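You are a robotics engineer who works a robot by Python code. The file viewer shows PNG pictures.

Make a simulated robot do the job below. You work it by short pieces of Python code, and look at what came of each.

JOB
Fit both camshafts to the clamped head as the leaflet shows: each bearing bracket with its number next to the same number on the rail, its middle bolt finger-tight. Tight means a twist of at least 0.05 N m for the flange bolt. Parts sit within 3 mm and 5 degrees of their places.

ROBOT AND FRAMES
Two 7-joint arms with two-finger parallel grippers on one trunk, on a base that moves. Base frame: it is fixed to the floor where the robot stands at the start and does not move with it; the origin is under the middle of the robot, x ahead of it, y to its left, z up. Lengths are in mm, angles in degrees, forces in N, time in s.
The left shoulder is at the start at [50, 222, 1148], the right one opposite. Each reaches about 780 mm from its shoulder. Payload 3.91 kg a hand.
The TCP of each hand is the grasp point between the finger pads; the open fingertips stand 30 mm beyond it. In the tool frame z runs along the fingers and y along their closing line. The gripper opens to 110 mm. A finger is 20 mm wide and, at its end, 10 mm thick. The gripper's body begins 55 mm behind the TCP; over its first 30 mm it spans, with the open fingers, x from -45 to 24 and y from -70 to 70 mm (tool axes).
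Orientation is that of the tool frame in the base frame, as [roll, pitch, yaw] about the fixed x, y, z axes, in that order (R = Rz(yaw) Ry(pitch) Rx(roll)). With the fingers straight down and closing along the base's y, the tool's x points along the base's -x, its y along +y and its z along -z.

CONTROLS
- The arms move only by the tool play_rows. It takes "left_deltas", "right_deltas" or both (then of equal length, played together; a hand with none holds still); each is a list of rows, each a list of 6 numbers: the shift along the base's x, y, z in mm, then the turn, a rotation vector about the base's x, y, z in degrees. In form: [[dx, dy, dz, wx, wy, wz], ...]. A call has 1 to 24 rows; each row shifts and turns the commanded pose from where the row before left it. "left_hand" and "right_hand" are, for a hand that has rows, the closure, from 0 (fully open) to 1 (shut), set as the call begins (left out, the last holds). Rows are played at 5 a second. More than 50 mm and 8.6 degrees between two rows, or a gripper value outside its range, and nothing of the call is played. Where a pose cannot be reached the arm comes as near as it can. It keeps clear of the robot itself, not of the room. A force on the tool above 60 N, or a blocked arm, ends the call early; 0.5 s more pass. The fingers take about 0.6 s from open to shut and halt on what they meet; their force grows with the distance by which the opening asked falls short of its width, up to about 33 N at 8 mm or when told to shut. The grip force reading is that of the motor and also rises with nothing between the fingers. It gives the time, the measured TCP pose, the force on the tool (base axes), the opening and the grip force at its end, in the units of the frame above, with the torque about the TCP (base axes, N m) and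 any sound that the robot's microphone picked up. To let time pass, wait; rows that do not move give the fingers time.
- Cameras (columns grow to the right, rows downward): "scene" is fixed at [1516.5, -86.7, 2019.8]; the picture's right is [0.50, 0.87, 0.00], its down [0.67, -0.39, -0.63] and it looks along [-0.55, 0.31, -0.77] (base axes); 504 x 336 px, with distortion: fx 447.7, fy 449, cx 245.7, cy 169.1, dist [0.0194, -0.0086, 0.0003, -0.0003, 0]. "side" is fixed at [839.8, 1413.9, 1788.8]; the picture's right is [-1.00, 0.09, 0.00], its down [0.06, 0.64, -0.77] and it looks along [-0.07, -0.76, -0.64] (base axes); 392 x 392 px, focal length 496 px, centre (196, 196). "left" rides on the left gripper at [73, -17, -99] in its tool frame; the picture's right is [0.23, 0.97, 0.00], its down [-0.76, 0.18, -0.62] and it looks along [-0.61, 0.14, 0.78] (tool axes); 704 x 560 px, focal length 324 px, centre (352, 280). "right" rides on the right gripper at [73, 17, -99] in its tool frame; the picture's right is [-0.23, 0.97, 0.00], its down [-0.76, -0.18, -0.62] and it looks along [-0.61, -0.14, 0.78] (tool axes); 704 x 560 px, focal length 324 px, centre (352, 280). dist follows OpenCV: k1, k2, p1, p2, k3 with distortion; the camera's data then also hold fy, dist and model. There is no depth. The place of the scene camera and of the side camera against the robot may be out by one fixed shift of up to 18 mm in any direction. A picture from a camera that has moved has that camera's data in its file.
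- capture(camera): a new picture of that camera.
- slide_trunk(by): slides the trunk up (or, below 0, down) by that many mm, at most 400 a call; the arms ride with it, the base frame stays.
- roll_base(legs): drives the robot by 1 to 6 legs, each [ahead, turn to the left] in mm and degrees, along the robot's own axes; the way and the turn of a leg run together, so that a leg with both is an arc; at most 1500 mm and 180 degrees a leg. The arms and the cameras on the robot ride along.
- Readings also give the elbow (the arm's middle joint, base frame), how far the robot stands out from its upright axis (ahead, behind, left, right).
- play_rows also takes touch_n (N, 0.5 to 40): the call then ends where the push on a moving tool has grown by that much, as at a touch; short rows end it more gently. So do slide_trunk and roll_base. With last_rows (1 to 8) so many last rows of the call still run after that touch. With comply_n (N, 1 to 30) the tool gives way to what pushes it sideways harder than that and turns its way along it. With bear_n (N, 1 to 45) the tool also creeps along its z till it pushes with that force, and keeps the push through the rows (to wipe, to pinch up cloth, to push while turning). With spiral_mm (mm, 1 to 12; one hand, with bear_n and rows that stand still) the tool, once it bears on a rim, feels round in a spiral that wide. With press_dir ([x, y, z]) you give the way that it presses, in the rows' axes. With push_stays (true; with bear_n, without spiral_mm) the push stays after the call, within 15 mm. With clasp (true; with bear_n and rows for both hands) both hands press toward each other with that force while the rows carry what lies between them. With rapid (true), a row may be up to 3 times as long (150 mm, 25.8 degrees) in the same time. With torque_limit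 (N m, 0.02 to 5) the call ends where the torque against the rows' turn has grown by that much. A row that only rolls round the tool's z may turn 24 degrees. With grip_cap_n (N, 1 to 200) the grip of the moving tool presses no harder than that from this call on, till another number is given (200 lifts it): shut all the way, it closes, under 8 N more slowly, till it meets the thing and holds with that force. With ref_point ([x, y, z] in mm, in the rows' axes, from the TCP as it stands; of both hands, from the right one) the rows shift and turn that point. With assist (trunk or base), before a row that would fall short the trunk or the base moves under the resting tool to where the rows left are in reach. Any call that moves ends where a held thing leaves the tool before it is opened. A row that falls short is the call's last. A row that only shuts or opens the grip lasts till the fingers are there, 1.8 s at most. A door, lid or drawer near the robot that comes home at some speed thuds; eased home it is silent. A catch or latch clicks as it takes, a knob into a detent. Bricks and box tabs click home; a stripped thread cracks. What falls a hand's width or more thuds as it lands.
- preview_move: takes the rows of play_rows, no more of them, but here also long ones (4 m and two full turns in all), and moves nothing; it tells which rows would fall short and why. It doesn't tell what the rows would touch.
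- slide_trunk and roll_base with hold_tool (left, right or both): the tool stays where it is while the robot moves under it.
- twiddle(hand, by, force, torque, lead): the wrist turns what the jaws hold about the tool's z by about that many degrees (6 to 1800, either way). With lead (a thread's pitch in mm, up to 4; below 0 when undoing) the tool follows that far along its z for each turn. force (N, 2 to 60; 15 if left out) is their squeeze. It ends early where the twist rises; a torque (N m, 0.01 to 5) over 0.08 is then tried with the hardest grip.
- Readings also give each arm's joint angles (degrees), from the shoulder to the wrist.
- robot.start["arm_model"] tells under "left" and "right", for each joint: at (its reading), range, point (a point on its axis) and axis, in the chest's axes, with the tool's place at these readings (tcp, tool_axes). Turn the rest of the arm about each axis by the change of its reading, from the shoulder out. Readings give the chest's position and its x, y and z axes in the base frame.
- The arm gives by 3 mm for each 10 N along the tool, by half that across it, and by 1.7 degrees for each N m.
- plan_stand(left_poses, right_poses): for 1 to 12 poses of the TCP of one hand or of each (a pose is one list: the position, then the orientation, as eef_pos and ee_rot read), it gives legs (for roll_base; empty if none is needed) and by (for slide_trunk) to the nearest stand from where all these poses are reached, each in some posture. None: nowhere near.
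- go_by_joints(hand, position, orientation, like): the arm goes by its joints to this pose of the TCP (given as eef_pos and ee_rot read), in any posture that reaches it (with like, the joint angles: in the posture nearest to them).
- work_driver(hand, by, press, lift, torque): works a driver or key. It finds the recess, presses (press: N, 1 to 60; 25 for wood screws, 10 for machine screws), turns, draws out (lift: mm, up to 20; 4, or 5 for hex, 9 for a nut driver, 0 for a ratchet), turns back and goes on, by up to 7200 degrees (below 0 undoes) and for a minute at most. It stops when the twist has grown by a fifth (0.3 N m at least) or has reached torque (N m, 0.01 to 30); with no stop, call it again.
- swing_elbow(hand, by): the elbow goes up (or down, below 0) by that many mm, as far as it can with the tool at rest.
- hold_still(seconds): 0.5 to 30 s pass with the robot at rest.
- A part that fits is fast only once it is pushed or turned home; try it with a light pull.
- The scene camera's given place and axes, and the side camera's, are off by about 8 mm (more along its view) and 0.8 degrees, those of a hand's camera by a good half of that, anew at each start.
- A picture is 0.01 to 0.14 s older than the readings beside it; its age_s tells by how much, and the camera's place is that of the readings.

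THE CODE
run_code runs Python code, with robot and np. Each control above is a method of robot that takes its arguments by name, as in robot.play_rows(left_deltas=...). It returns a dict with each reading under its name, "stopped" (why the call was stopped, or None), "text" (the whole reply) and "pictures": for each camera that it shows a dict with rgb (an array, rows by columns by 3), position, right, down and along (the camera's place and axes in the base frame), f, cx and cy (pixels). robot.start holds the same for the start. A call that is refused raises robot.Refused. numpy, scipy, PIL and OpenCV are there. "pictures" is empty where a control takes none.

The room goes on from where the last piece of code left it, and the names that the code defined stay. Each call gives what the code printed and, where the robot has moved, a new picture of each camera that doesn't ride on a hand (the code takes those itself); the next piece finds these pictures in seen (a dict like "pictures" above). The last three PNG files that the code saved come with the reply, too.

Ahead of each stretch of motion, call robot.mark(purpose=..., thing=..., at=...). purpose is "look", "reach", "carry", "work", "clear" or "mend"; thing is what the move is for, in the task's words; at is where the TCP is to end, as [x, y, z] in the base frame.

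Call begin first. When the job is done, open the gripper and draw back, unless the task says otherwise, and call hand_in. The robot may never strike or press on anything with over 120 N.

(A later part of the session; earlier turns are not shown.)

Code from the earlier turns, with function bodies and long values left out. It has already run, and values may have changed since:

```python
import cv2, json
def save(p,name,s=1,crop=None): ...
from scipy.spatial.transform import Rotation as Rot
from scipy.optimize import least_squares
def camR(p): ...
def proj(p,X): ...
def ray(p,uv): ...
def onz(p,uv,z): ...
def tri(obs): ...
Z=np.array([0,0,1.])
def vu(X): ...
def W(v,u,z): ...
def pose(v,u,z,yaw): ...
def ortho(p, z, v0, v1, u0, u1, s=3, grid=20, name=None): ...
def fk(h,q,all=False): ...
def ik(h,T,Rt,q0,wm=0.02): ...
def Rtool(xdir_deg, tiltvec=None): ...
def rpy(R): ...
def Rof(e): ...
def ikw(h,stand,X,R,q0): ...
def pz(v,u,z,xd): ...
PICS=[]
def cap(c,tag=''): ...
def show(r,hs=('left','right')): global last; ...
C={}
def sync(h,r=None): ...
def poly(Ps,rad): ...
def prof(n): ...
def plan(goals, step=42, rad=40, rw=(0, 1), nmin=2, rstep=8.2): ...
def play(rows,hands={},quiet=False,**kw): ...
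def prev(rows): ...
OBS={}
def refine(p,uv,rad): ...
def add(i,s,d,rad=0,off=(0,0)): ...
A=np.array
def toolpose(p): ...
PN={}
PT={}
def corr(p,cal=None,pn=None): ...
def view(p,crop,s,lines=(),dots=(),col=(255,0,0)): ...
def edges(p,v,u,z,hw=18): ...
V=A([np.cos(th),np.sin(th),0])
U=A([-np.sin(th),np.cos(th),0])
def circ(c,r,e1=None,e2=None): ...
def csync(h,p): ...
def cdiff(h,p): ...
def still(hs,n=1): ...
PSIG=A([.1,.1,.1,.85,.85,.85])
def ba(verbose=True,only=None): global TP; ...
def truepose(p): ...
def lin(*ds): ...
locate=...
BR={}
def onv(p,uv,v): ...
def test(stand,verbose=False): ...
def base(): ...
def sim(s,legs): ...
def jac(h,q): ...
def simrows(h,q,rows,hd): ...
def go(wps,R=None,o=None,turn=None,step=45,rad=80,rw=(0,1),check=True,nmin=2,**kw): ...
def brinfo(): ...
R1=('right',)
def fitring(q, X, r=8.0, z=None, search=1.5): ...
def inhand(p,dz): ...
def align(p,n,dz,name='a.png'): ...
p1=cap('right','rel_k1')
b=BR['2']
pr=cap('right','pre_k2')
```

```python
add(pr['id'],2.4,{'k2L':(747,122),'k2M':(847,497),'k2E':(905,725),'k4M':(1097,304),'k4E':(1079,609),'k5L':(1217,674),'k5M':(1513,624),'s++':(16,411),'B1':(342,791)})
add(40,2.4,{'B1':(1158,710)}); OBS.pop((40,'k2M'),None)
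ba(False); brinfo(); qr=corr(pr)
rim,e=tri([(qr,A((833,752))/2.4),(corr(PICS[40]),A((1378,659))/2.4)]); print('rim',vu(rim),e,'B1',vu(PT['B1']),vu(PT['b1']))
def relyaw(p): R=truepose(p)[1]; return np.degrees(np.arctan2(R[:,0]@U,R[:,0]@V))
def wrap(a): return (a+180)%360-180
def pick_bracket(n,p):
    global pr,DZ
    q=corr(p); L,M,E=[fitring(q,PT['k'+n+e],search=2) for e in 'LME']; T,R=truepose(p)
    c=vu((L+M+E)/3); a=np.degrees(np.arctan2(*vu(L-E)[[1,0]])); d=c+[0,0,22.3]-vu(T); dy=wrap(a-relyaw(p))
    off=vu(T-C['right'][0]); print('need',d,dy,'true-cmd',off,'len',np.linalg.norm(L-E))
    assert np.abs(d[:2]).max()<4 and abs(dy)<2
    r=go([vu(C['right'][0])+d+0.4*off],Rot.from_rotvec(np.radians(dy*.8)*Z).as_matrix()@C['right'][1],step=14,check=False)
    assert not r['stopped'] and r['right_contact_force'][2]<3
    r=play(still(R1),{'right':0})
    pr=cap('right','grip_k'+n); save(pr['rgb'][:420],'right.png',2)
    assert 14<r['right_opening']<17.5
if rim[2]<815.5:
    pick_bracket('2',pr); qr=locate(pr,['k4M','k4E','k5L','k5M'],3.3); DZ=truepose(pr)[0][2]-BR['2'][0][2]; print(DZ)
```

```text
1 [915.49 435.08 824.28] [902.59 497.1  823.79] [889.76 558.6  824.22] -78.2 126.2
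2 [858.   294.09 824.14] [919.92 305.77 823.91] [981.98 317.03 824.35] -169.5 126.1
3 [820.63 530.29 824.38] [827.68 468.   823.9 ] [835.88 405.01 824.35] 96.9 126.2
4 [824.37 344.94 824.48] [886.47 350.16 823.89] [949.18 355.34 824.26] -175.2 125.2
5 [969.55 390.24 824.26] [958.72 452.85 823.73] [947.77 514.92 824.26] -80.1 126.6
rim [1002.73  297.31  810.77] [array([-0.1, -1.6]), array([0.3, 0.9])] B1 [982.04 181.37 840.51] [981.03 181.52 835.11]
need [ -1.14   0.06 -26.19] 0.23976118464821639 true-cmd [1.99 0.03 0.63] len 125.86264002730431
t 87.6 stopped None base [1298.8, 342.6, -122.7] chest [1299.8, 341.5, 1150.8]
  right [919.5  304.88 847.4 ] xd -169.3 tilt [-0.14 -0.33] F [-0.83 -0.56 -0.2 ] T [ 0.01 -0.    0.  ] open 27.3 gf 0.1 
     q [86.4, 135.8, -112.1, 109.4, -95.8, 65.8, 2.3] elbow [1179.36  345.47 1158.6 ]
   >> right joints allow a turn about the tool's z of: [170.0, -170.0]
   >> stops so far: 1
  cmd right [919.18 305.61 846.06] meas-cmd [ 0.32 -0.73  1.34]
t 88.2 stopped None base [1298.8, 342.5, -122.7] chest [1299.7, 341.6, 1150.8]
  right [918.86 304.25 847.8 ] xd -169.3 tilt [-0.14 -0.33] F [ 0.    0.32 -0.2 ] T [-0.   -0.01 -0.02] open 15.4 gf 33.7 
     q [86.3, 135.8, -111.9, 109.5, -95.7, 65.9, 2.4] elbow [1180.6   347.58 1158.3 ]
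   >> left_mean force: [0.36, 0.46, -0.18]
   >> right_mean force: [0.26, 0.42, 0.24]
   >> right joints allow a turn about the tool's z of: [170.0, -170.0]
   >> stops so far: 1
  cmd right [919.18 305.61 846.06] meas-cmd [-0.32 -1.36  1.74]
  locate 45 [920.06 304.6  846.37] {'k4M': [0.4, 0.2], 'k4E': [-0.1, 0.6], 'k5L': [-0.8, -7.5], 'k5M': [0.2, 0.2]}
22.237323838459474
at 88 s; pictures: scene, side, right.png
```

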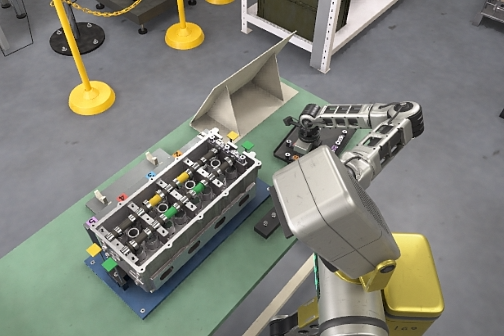

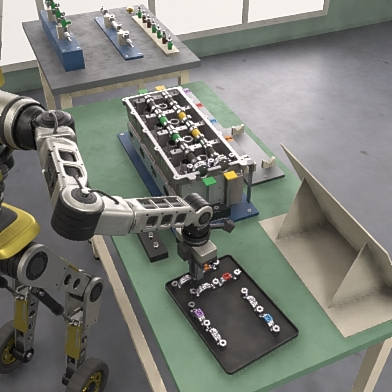

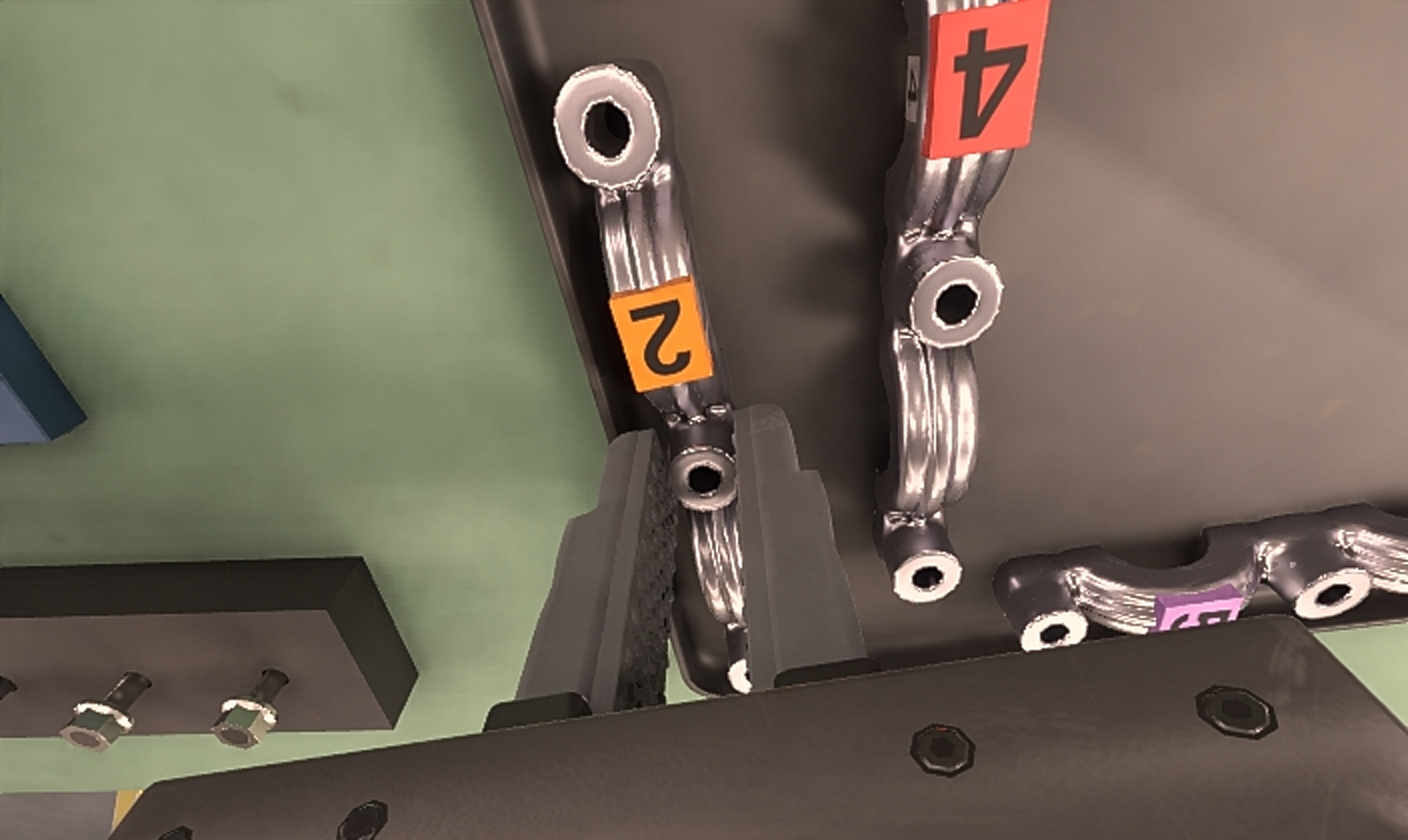

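```python
add(pr['id'],2,{'B1':(236,735),'B2':(85,739)}); add(44,2.4,{'B2':(176,794),'B3':(22,799)})
m=vu(PT['m2']); b=BR['2'][0]
robot.mark(purpose='carry',thing='bearing bracket 2',at=list(W(m[0],m[1],1004)))
r=go([(b[0],b[1],965),(840,215,1052),(m[0],m[1],1052),(m[0],m[1],1020)],Rtool(180),step=42,rad=60,rw=(0.1,0.8))
pr=cap('right','over_k2'); cdiff('right',pr)
qr=locate(pr,['m3','m4','rN2','rF2','rF3','rF1'],3.3)
eL,eM=align(pr,2,DZ)
```

```text
15 rows: every row is in reach
t 91.7 stopped None base [1298.8, 342.6, -122.7] chest [1299.8, 342.3, 1148.9]
  right [ 776.42  -27.77 1020.2 ] xd 179.9 tilt [-0.3  0.1] F [ 0.79 -0.16  0.1 ] T [ 0.04 -0.01 -0.02] open 15.4 gf 32.6 
     q [68.7, 75.1, -53.2, 102.8, -92.0, 106.9, 64.5] elbow [ 912.28  213.03 1127.4 ]
   >> right joints allow a turn about the tool's z of: [100.0, -230.0]
   >> stops so far: 1
  cmd right [ 776.35  -27.82 1020.  ] meas-cmd [0.07 0.04 0.2 ]
  campose right [ 775.98  -27.39 1020.09] cam-cmd [-0.36  0.42  0.09] [ 0.07  0.23 -0.17]
  locate 46 [ 778.15  -27.4  1021.67] {'m3': [-0.7, -3.4], 'm4': [0.8, -0.7], 'rF2': [1.1, 2.8], 'rF3': [-0.3, 5.0], 'rF1': [-0.5, 0.3]}
L-pin [ 2.26  1.31 38.54] M-m [ 1.78  0.54 38.92] len 62.53 yaw err -0.69
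at 92 s; pictures: scene, side, a.png
```

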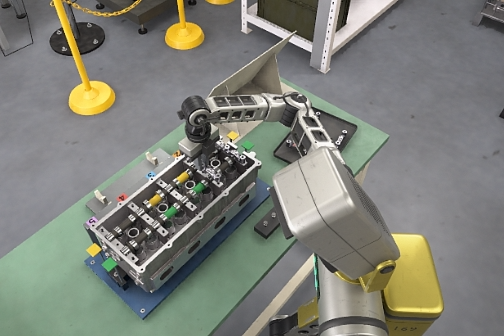

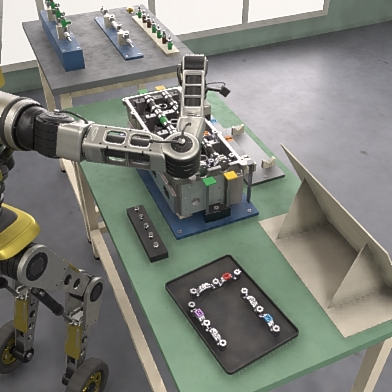

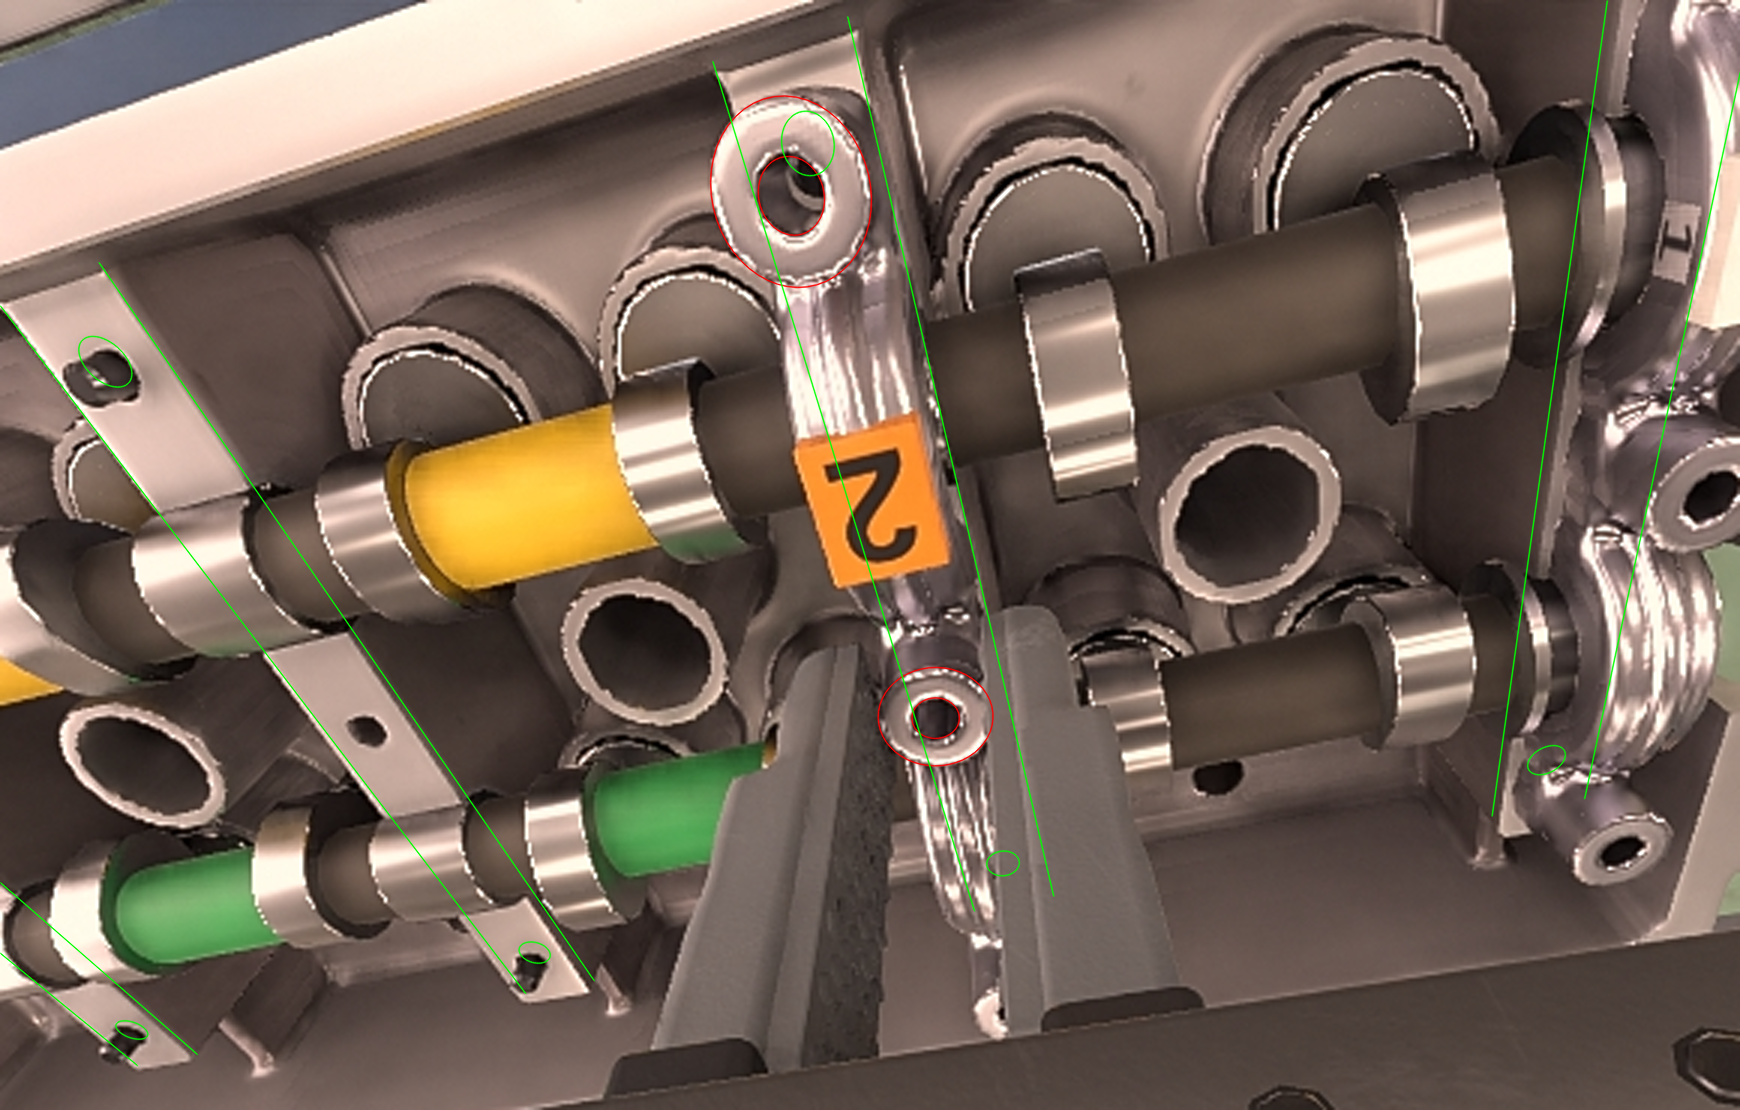

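```python
for key in [k for k in OBS if k[0]==pr['id']]: del OBS[key]
PN.pop(pr['id']); PN.pop(43)
add(pr['id'],3,{'m3':(366,731),'t2':(645,651),'t3':(143,764),'t1':(1250,513),'K1M':(1711,494),'K1E':(1623,851)},0,(40,0))
add(43,3,{'m2':(331,774),'t1':(625,694),'t2':(95,805),'K1M':(933,715),'K1E':(1017,1014)},0,(40,0))
add(41,3,{'t1':(648,651),'t2':(138,766)},0,(40,0))
ba(False); qr=corr(pr)
def resid(p): print('res',{k:(proj(corr(p),PT[k])[0]-uv).round(1).tolist() for (i,k),uv in OBS.items() if i==p['id'] and k in PT},'pose',vu(truepose(p)[0]))
resid(pr)
for k in ('m1','K1M','K1E','m2','m3','t1','t2'): print(k,vu(PT[k]))
eL,eM=align(pr,2,DZ)
```

```text
res {'m3': [0.5, 0.1], 't2': [-0.1, -0.4], 't3': [-0.1, -0.2], 't1': [-0.2, 0.2], 'K1M': [-0.0, -0.0], 'K1E': [0.1, 0.3]} pose [ 776.44  -26.95 1019.51]
m1 [776.58  79.11 960.54]
K1M [775.96  80.72 981.39]
K1E [839.66  80.75 981.94]
m2 [776.15 -27.71 960.35]
m3 [ 775.99 -135.91  960.33]
t1 [775.73  26.35 953.99]
t2 [775.47 -81.79 953.51]
L-pin [ 0.67  1.1  37.15] M-m [ 0.05  0.68 36.92] len 62.38 yaw err -0.39
at 92 s; pictures: a.png
```

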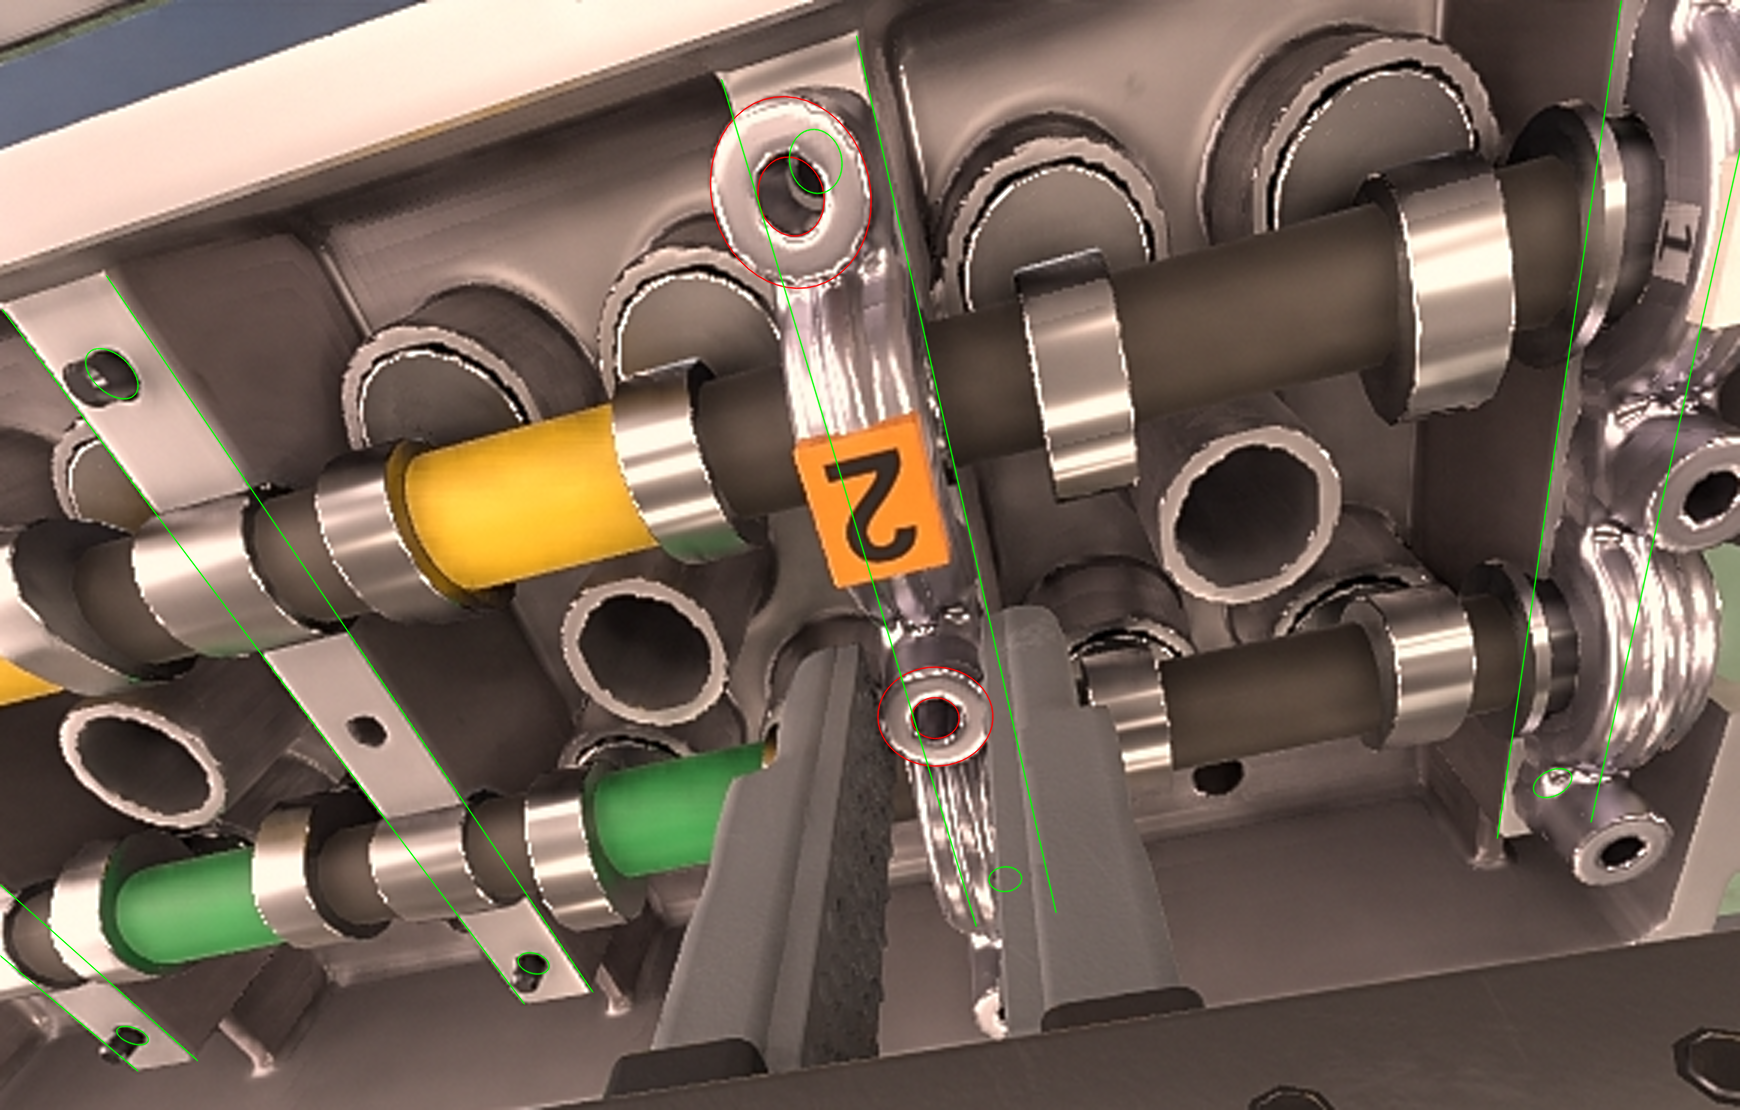

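```python
def lower_bracket(eL,eM,extra=1.2):
    dv=-(eL[0]*.6+eM[0]*.4); du=-eM[1]; yaw=-np.degrees((eM[1]-eL[1])/63)*.9; h=eM[2]-21.1+extra
    n=int(np.ceil((h-6-3.6)/2)); rows=lin((dv,du,-3),(0,0,-3),*[(0,0,-(h-9.6)/n)]*n,*[(0,0,-1.2)]*3); rows[0,5]=yaw
    return play({'right':rows},touch_n=4)
def ringloc(p,items,store=True):
    # items: key -> (inner radius, outer radius or None); find by edge score near the prediction, then fit the picture's pose error
    ob={}
    for it,search in enumerate((3.0,1.0)):
        q=corr(p); g=cv2.GaussianBlur(p['rgb'].astype(np.float32).mean(2),(0,0),0.6)
        for k in items:
            ri,ro=(11.3,14.6) if k[0]=='t' else (3.3,8.0) if k[0] in 'kK' else (3.3,None)
            def samp(c,rr):
                uv=proj(q,circ(c,rr))-.5; return cv2.remap(g,uv[:,:1].astype(np.float32),uv[:,1:].astype(np.float32),cv2.INTER_LINEAR)[:,0]
            def sc(c): return np.mean(samp(c,ri+.6)-samp(c,ri-.6))+(np.mean(samp(c,ro-.6)-samp(c,ro+.6)) if ro else 0)
            best=PT[k]
            for st,n in((search/5,5),(search/20,3)):
                cs=[best+W(a*st,b*st,0) for a in range(-n,n+1) for b in range(-n,n+1)]; best=cs[int(np.argmax([sc(c) for c in cs]))]
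            ob[k]=proj(q,best)[0]
        X=A([PT[k] for k in ob]); uv=A(list(ob.values()))
        PN[p['id']]=least_squares(lambda n:np.r_[(proj(corr(p,None,n),X)-uv).ravel()/.45,n/PSIG],np.zeros(6),loss='soft_l1',f_scale=2).x
    e=proj(corr(p),X)-uv
    if store:
        for k,ee in zip(ob,e):
            if np.abs(ee).max()<1.6: OBS[p['id'],k]=ob[k]
    print('  ringloc',p['id'],vu(truepose(p)[0]),{k:ee.round(1).tolist() for k,ee in zip(ob,e)}); return corr(p)
r=lower_bracket(eL,eM)
pr=cap('right','seat_k2'); qr=ringloc(pr,['m3','t1','t2','t3','K1E']); eL,eM=align(pr,2,DZ)
```

```text
t 94.1 stopped stopped in row 9 (right hand): the force on the tool changed by as much as was asked; the commanded pose now lies on the row's line, as far along as the tool got base [1298.8, 342.5, -122.7] chest [1299.8, 342.3, 1148.8]
  right [ 775.2   -29.79 1006.  ] xd -179.6 tilt [-0.2 -0. ] F [ 0.73 -0.35  0.1 ] T [ 0.01 -0.03  0.03] open 15.4 gf 33.0 
     q [66.9, 75.4, -53.9, 103.0, -92.7, 104.5, 63.9] elbow [ 915.62  211.05 1127.7 ]
   >> right joints allow a turn about the tool's z of: [100.0, -230.0]
   >> stops so far: 1
   >> stopped in row 9 (right hand): the force on the tool changed by as much as was asked; the commanded pose now lies on the row's line, as far along as the tool got
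  cmd right [ 775.92  -28.49 1002.98] meas-cmd [-0.72 -1.3   3.02]
  ringloc 47 [ 775.13  -28.   1005.08] {'m3': [0.4, 1.0], 't1': [0.3, -0.6], 't2': [-0.2, -0.9], 't3': [-0.1, -0.4], 'K1E': [-0.3, 1.4]}
L-pin [-0.78 -0.55 22.67] M-m [-1.25 -0.22 22.49] len 62.53 yaw err 0.30
at 94 s; pictures: scene, side, a.png
```

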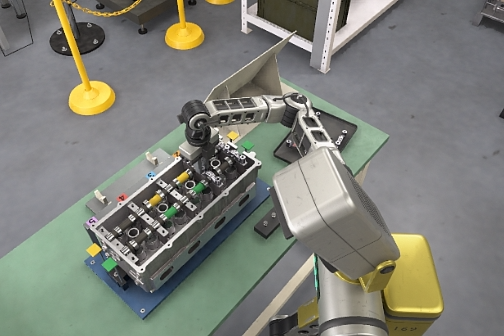

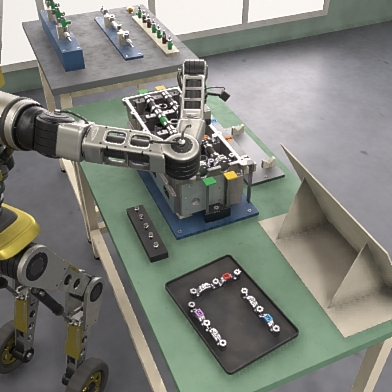

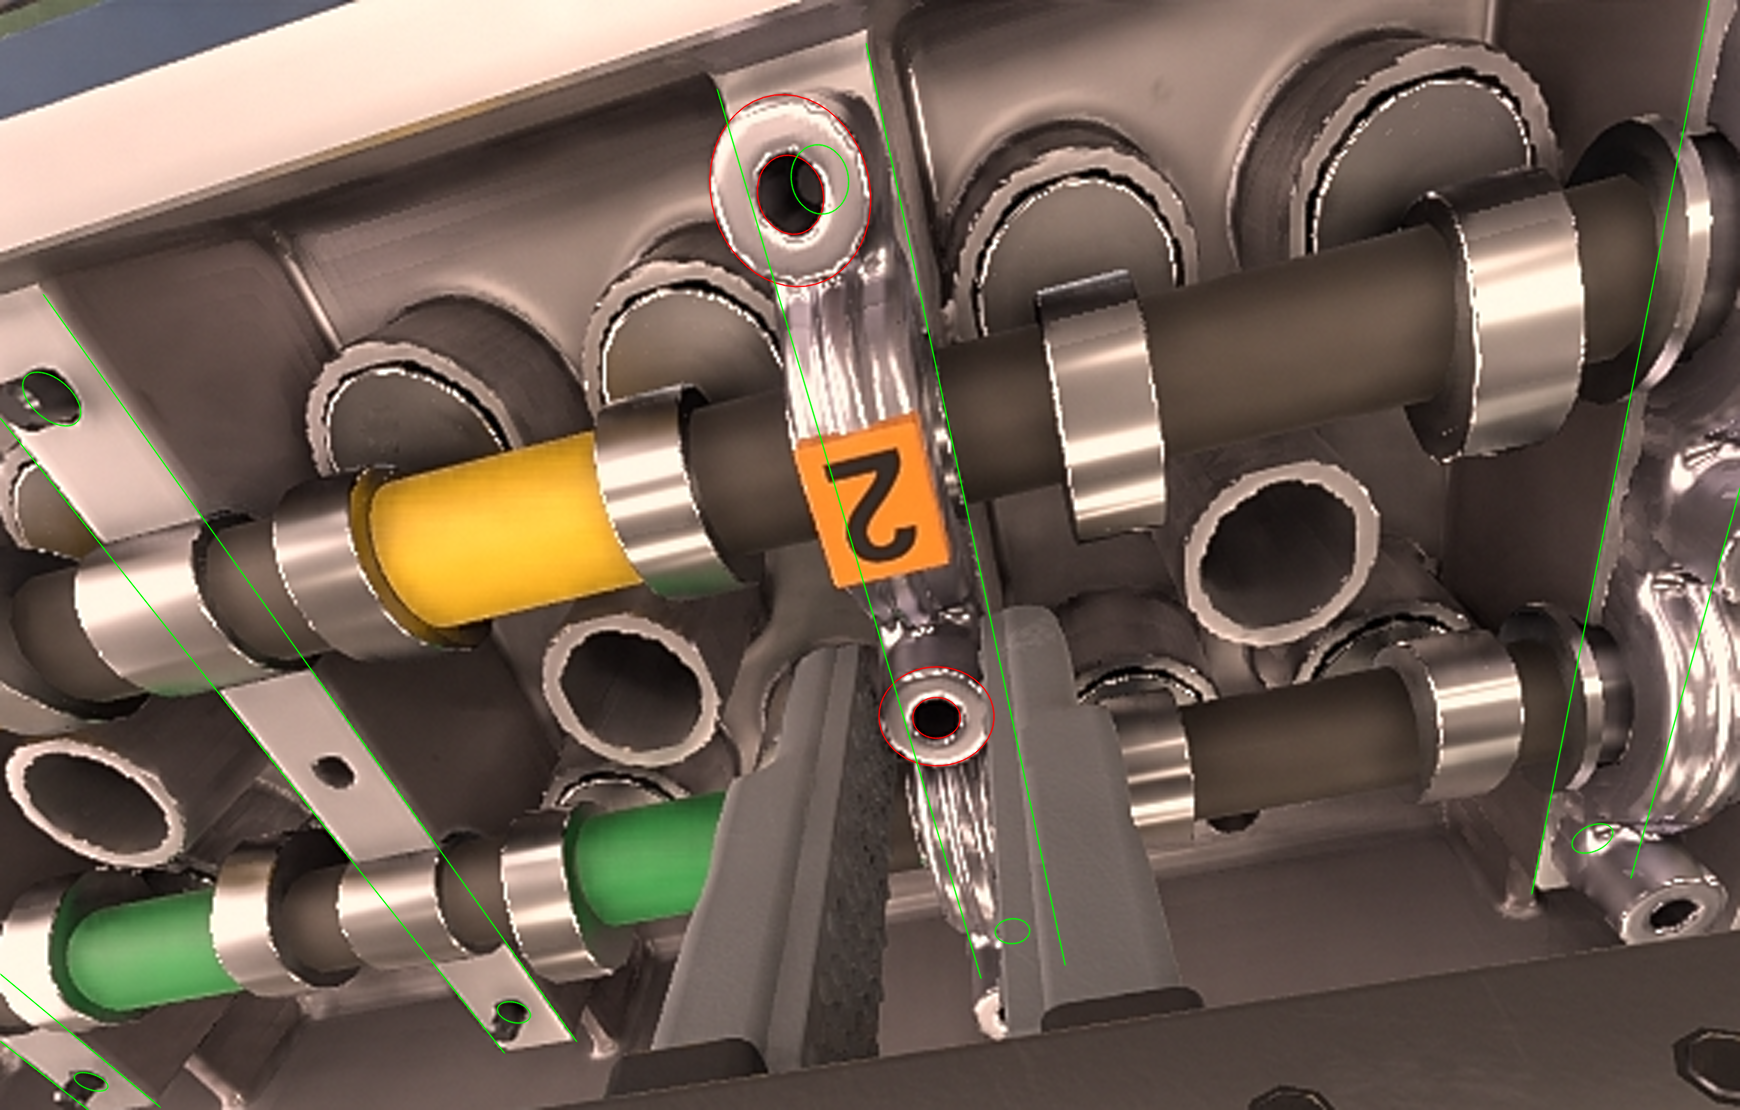

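```python
OBS.pop((47,'K1E'),None)
def release_and_next(n,nx,via,keys):
    global pr,r
    c=vu(C['right'][0])
    robot.mark(purpose='clear',thing='bearing bracket '+n,at=list(W(c[0],c[1],1045)))
    r=play(still(R1),{'right':28})
    p1=cap('right','rel_k'+n); save(p1['rgb'][:380],'a.png',2)
    b=BR[nx]
    robot.mark(purpose='reach',thing='bearing bracket '+nx,at=list(W(b[0][0],b[0][1],846)))
    r=go([(c[0],c[1],1048)]+via+[(b[0][0],b[0][1],940),(b[0][0],b[0][1],872)],Rtool(b[1]),rad=60,rw=(0.08,0.85),step=48)
    pr=cap('right','pre_k'+nx); cdiff('right',pr); ringloc(pr,keys); save(pr['rgb'][:420],'b.png',2)
    return p1
C['right'][0]=(C['right'][0]+truepose(pr)[0])/2-0.7*Z
REL={'1':PICS[43]}
REL['2']=release_and_next('2','3',[(800,220,1045)],['k3L','k3M','k3E'])
```

```text
t 94.6 stopped None base [1298.8, 342.5, -122.7] chest [1299.8, 342.2, 1148.9]
  right [ 775.17  -29.89 1006.  ] xd -179.6 tilt [-0.1 -0. ] F [ 0.03 -0.54 -0.7 ] T [ 0.01  0.02 -0.02] open 27.8 gf 0.0 
     q [66.9, 75.4, -53.9, 103.0, -92.7, 104.5, 63.9] elbow [ 915.62  211.05 1127.7 ]
   >> left_mean force: [-0.04, -0.08, 0.25]
   >> right_mean force: [0.18, 0.61, 0.21]
   >> right joints allow a turn about the tool's z of: [100.0, -230.0]
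   >> stops so far: 1
  cmd right [ 775.16  -28.89 1004.84] meas-cmd [ 0.01 -0.99  1.16]
16 rows: every row is in reach
t 98.3 stopped None base [1298.8, 342.5, -122.7] chest [1299.8, 342.2, 1149.4]
  right [827.17 468.36 873.3 ] xd 96.7 tilt [-0.2  -0.02] F [ 0.82 -0.38  0.3 ] T [ 0.01 -0.01  0.03] open 27.8 gf 0.1 
     q [82.8, 113.0, -111.9, 51.7, -68.9, 69.8, 56.3] elbow [1066.38  329.98 1152.3 ]
   >> right joints allow a turn about the tool's z of: [120.0, -230.0]
   >> stops so far: 1
  cmd right [828.06 467.77 872.  ] meas-cmd [-0.89  0.59  1.3 ]
  campose right [827.67 469.58 870.88] cam-cmd [-0.39  1.82 -1.12] [-0.11  0.24 -0.14]
  ringloc 49 [827.47 468.49 871.34] {'k3L': [0.2, 0.2], 'k3M': [-1.1, -0.6], 'k3E': [0.5, 0.6]}
at 98 s; pictures: scene, side, a.png, b.png
```

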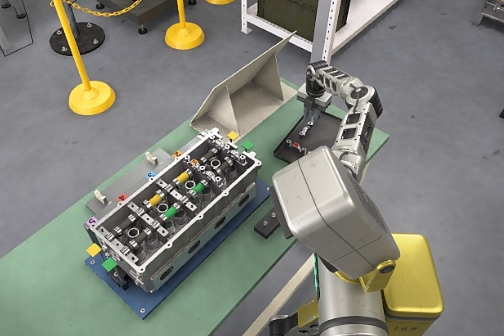

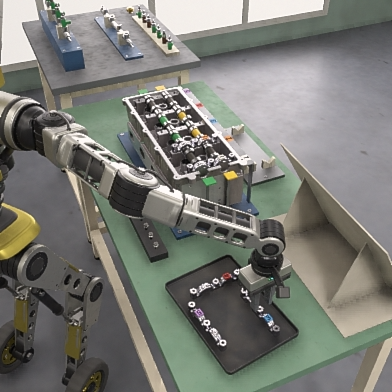

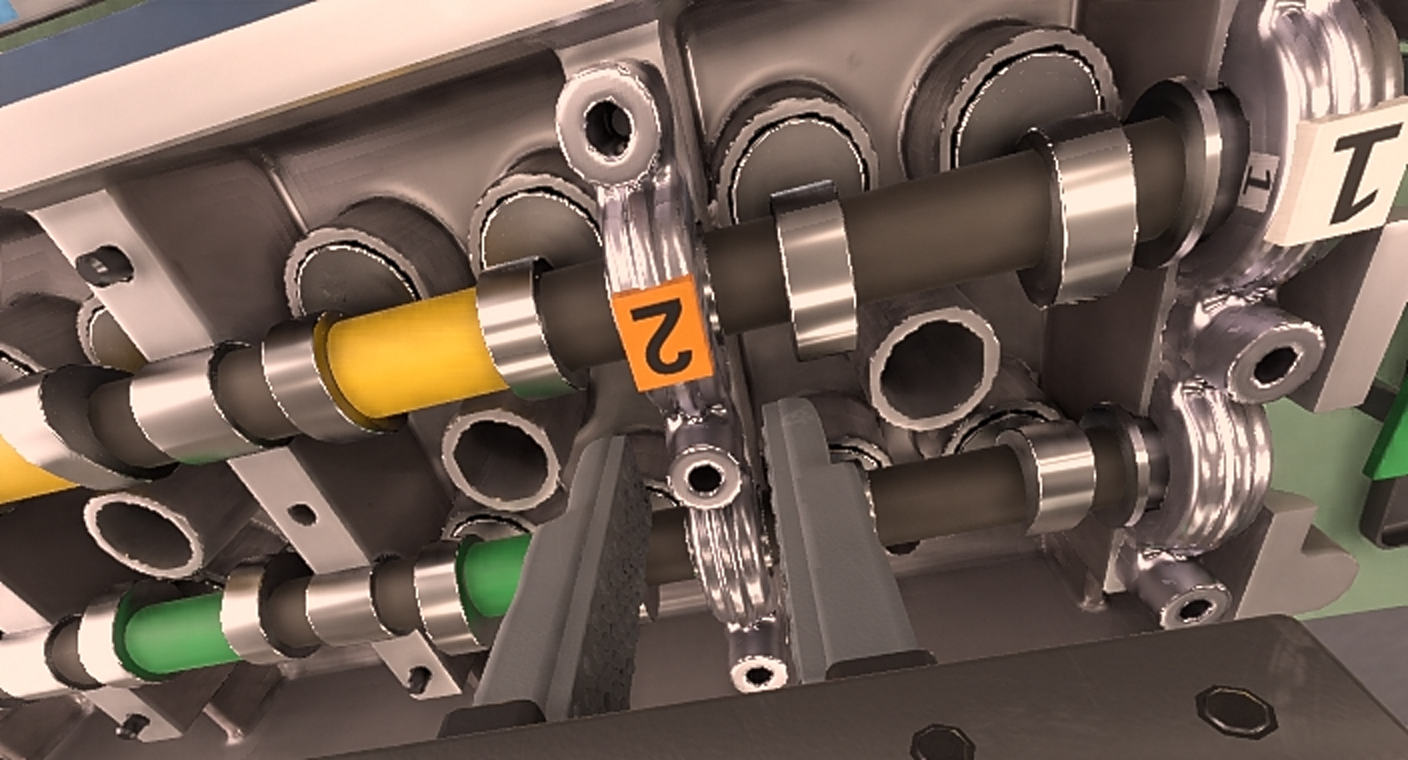

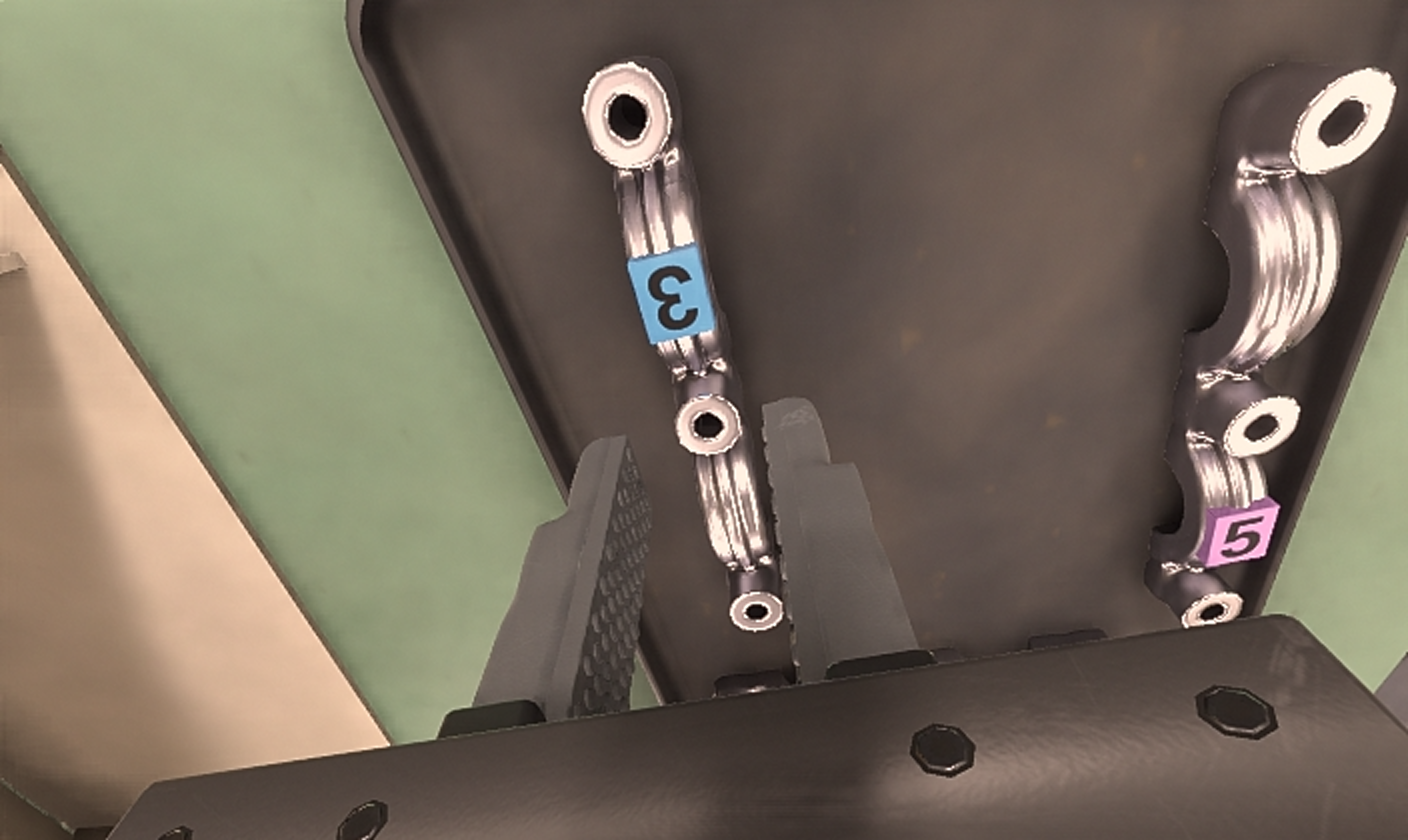

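```python
ringloc(pr,['k3L','k3M','k3E','k5E','k5M'])
pick_bracket('3',pr)
def inhand_dz(p):
    q=corr(p); T,R=truepose(p); L,M=inhand(p,22.3); l=np.linalg.norm(L-M); d=(L-q['position'])@R[:,2]
    print('  in hand',R.T@(L-T),R.T@(M-T),'len',l); return 22.3+d*(62.5/l-1)*.5
DZ=inhand_dz(pr); print(DZ)
def carry_bracket(n,via,keys):
    global pr,r,eL,eM
    m=vu(PT['m'+n]); c=vu(C['right'][0])
    robot.mark(purpose='carry',thing='bearing bracket '+n,at=list(W(m[0],m[1],1004)))
    r=go([(c[0],c[1],950)]+via+[(m[0]+.5,m[1],1050),(m[0]+.5,m[1],1020)],Rtool(180),step=45,rad=70,rw=(0.08,0.85))
    pr=cap('right','over_k'+n); cdiff('right',pr); ringloc(pr,keys); eL,eM=align(pr,n,DZ)
carry_bracket('3',[(795,260,1050)],['m4','t2','t3','t4'])
```

```text
ringloc 49 [827.55 468.66 871.55] {'k3L': [0.4, 0.7], 'k3M': [-1.2, -0.4], 'k3E': [0.3, 0.6], 'k5E': [0.5, -0.4], 'k5M': [-0.8, -0.1]}
need [  0.46  -0.84 -25.16] 0.07358714677383205 true-cmd [-0.51  0.89 -0.45] len 125.87560926316078
t 99.0 stopped None base [1298.8, 342.5, -122.7] chest [1299.8, 342.2, 1149.4]
  right [829.32 468.79 847.5 ] xd 96.7 tilt [-0.2  -0.02] F [0.35 0.09 0.5 ] T [0.01 0.01 0.01] open 27.8 gf 0.0 
     q [86.2, 111.4, -119.4, 49.9, -66.0, 66.3, 55.0] elbow [1058.44  324.02 1147.  ]
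   >> right joints allow a turn about the tool's z of: [120.0, -230.0]
   >> stops so far: 1
  cmd right [828.32 467.29 846.66] meas-cmd [1.   1.5  0.84]
t 99.6 stopped None base [1298.8, 342.5, -122.7] chest [1299.8, 342.2, 1149.4]
  right [829.42 469.71 848.6 ] xd 96.7 tilt [-0.2  -0.02] F [-0.16 -0.16  0.8 ] T [-0.    0.02 -0.01] open 15.7 gf 32.3 
     q [86.2, 111.5, -119.4, 49.9, -66.0, 66.3, 54.9] elbow [1058.61  327.65 1146.8 ]
   >> left_mean force: [0.09, -0.34, -0.14]
   >> right_mean force: [0.1, -0.46, 0.12]
   >> right joints allow a turn about the tool's z of: [120.0, -230.0]
   >> stops so far: 1
  cmd right [828.32 467.29 846.66] meas-cmd [1.1  2.42 1.94]
  in hand [62.38 -0.07 22.3 ] [-0.33  0.12 22.3 ] len 62.708164172813945
22.10785169527562
19 rows: every row is in reach
t 103.8 stopped None base [1298.8, 342.6, -122.7] chest [1298.8, 341.6, 1146.7]
  right [ 775.92 -136.81 1019.4 ] xd 179.9 tilt [0.2 0.1] F [-1.26  0.64 -1.3 ] T [-0.    0.02 -0.03] open 15.8 gf 32.6 
     q [83.5, 57.0, -69.5, 92.8, -92.7, 105.4, 73.7] elbow [ 873.28  122.46 1132.8 ]
   >> right joints allow a turn about the tool's z of: [100.0, -240.0]
   >> stops so far: 1
  cmd right [ 776.49 -135.91 1020.  ] meas-cmd [-0.56 -0.9  -0.6 ]
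  campose right [ 776.18 -135.98 1018.49] cam-cmd [-0.31 -0.07 -1.51] [ 0.13 -0.1  -0.19]
  ringloc 51 [ 775.74 -136.75 1017.53] {'m4': [0.1, 1.7], 't2': [-0.1, -0.2], 't3': [-0.3, -0.1], 't4': [0.2, -0.7]}
L-pin [ 0.56 -0.76 35.02] M-m [-0.23 -0.63 35.09] len 62.22 yaw err 0.12
at 104 s; pictures: scene, side, right.png, a.png
```

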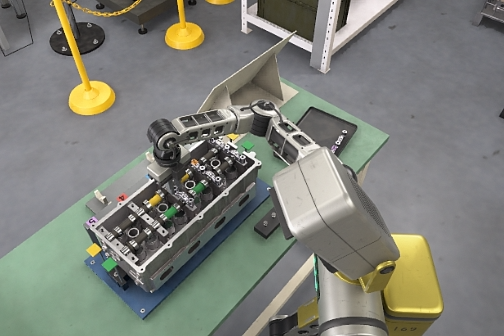

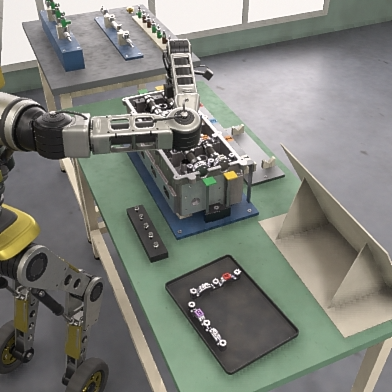

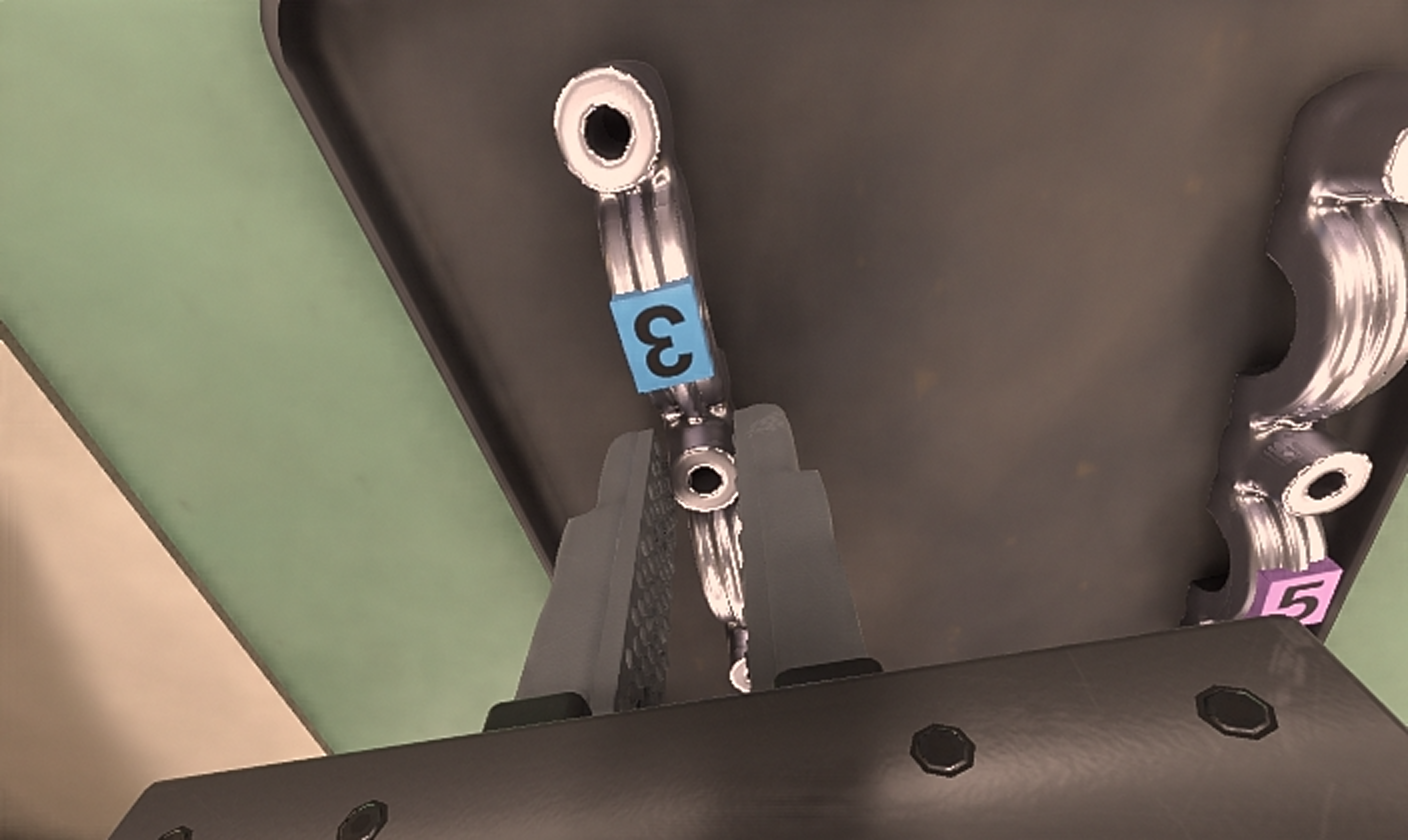

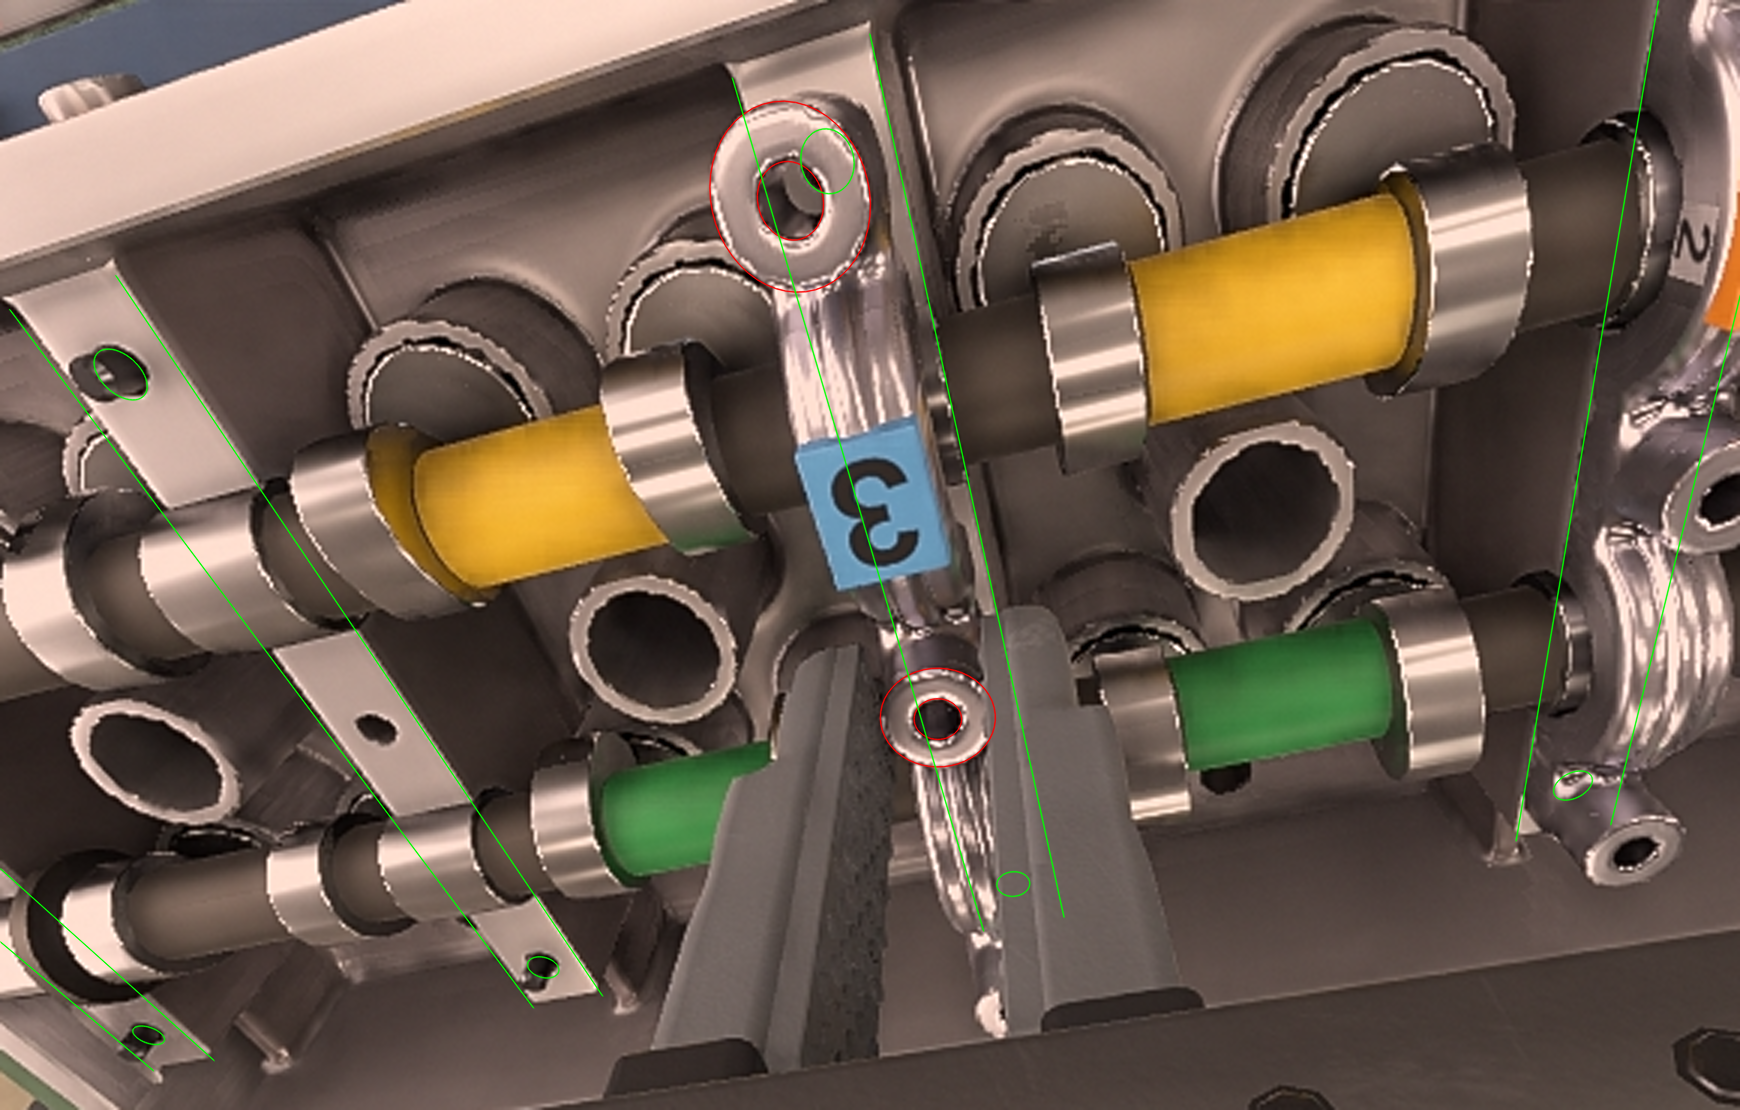

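```python
add(pr['id'],3,{'m4':(377,728)},0,(40,0))
r=lower_bracket(eL+[.25,.15,0],eM+[.25,.15,1.0])
pr=cap('right','seat_k3'); qr=ringloc(pr,['m4','t2','t3','t4']); eL,eM=align(pr,3,DZ)
```

```text
t 105.9 stopped None base [1298.8, 342.5, -122.7] chest [1298.7, 341.6, 1146.7]
  right [ 776.56 -135.23 1005.9 ] xd 179.8 tilt [-0.1  0.1] F [-1.39 -0.06  1.  ] T [ 0.04 -0.06 -0.01] open 15.8 gf 32.6 
     q [81.9, 57.7, -69.8, 93.7, -93.5, 103.7, 73.7] elbow [ 877.89  127.33 1129.7 ]
   >> right joints allow a turn about the tool's z of: [100.0, -240.0]
   >> stops so far: 1
  cmd right [ 775.99 -135.44 1003.81] meas-cmd [0.57 0.2  2.09]
  ringloc 52 [ 775.52 -135.2  1004.67] {'m4': [0.2, 1.9], 't2': [0.2, -0.0], 't3': [-0.3, -0.2], 't4': [-0.1, -0.9]}
L-pin [ 0.47  0.84 22.24] M-m [-0.47  0.93 22.23] len 62.06 yaw err 0.08
at 106 s; pictures: scene, side, a.png
```

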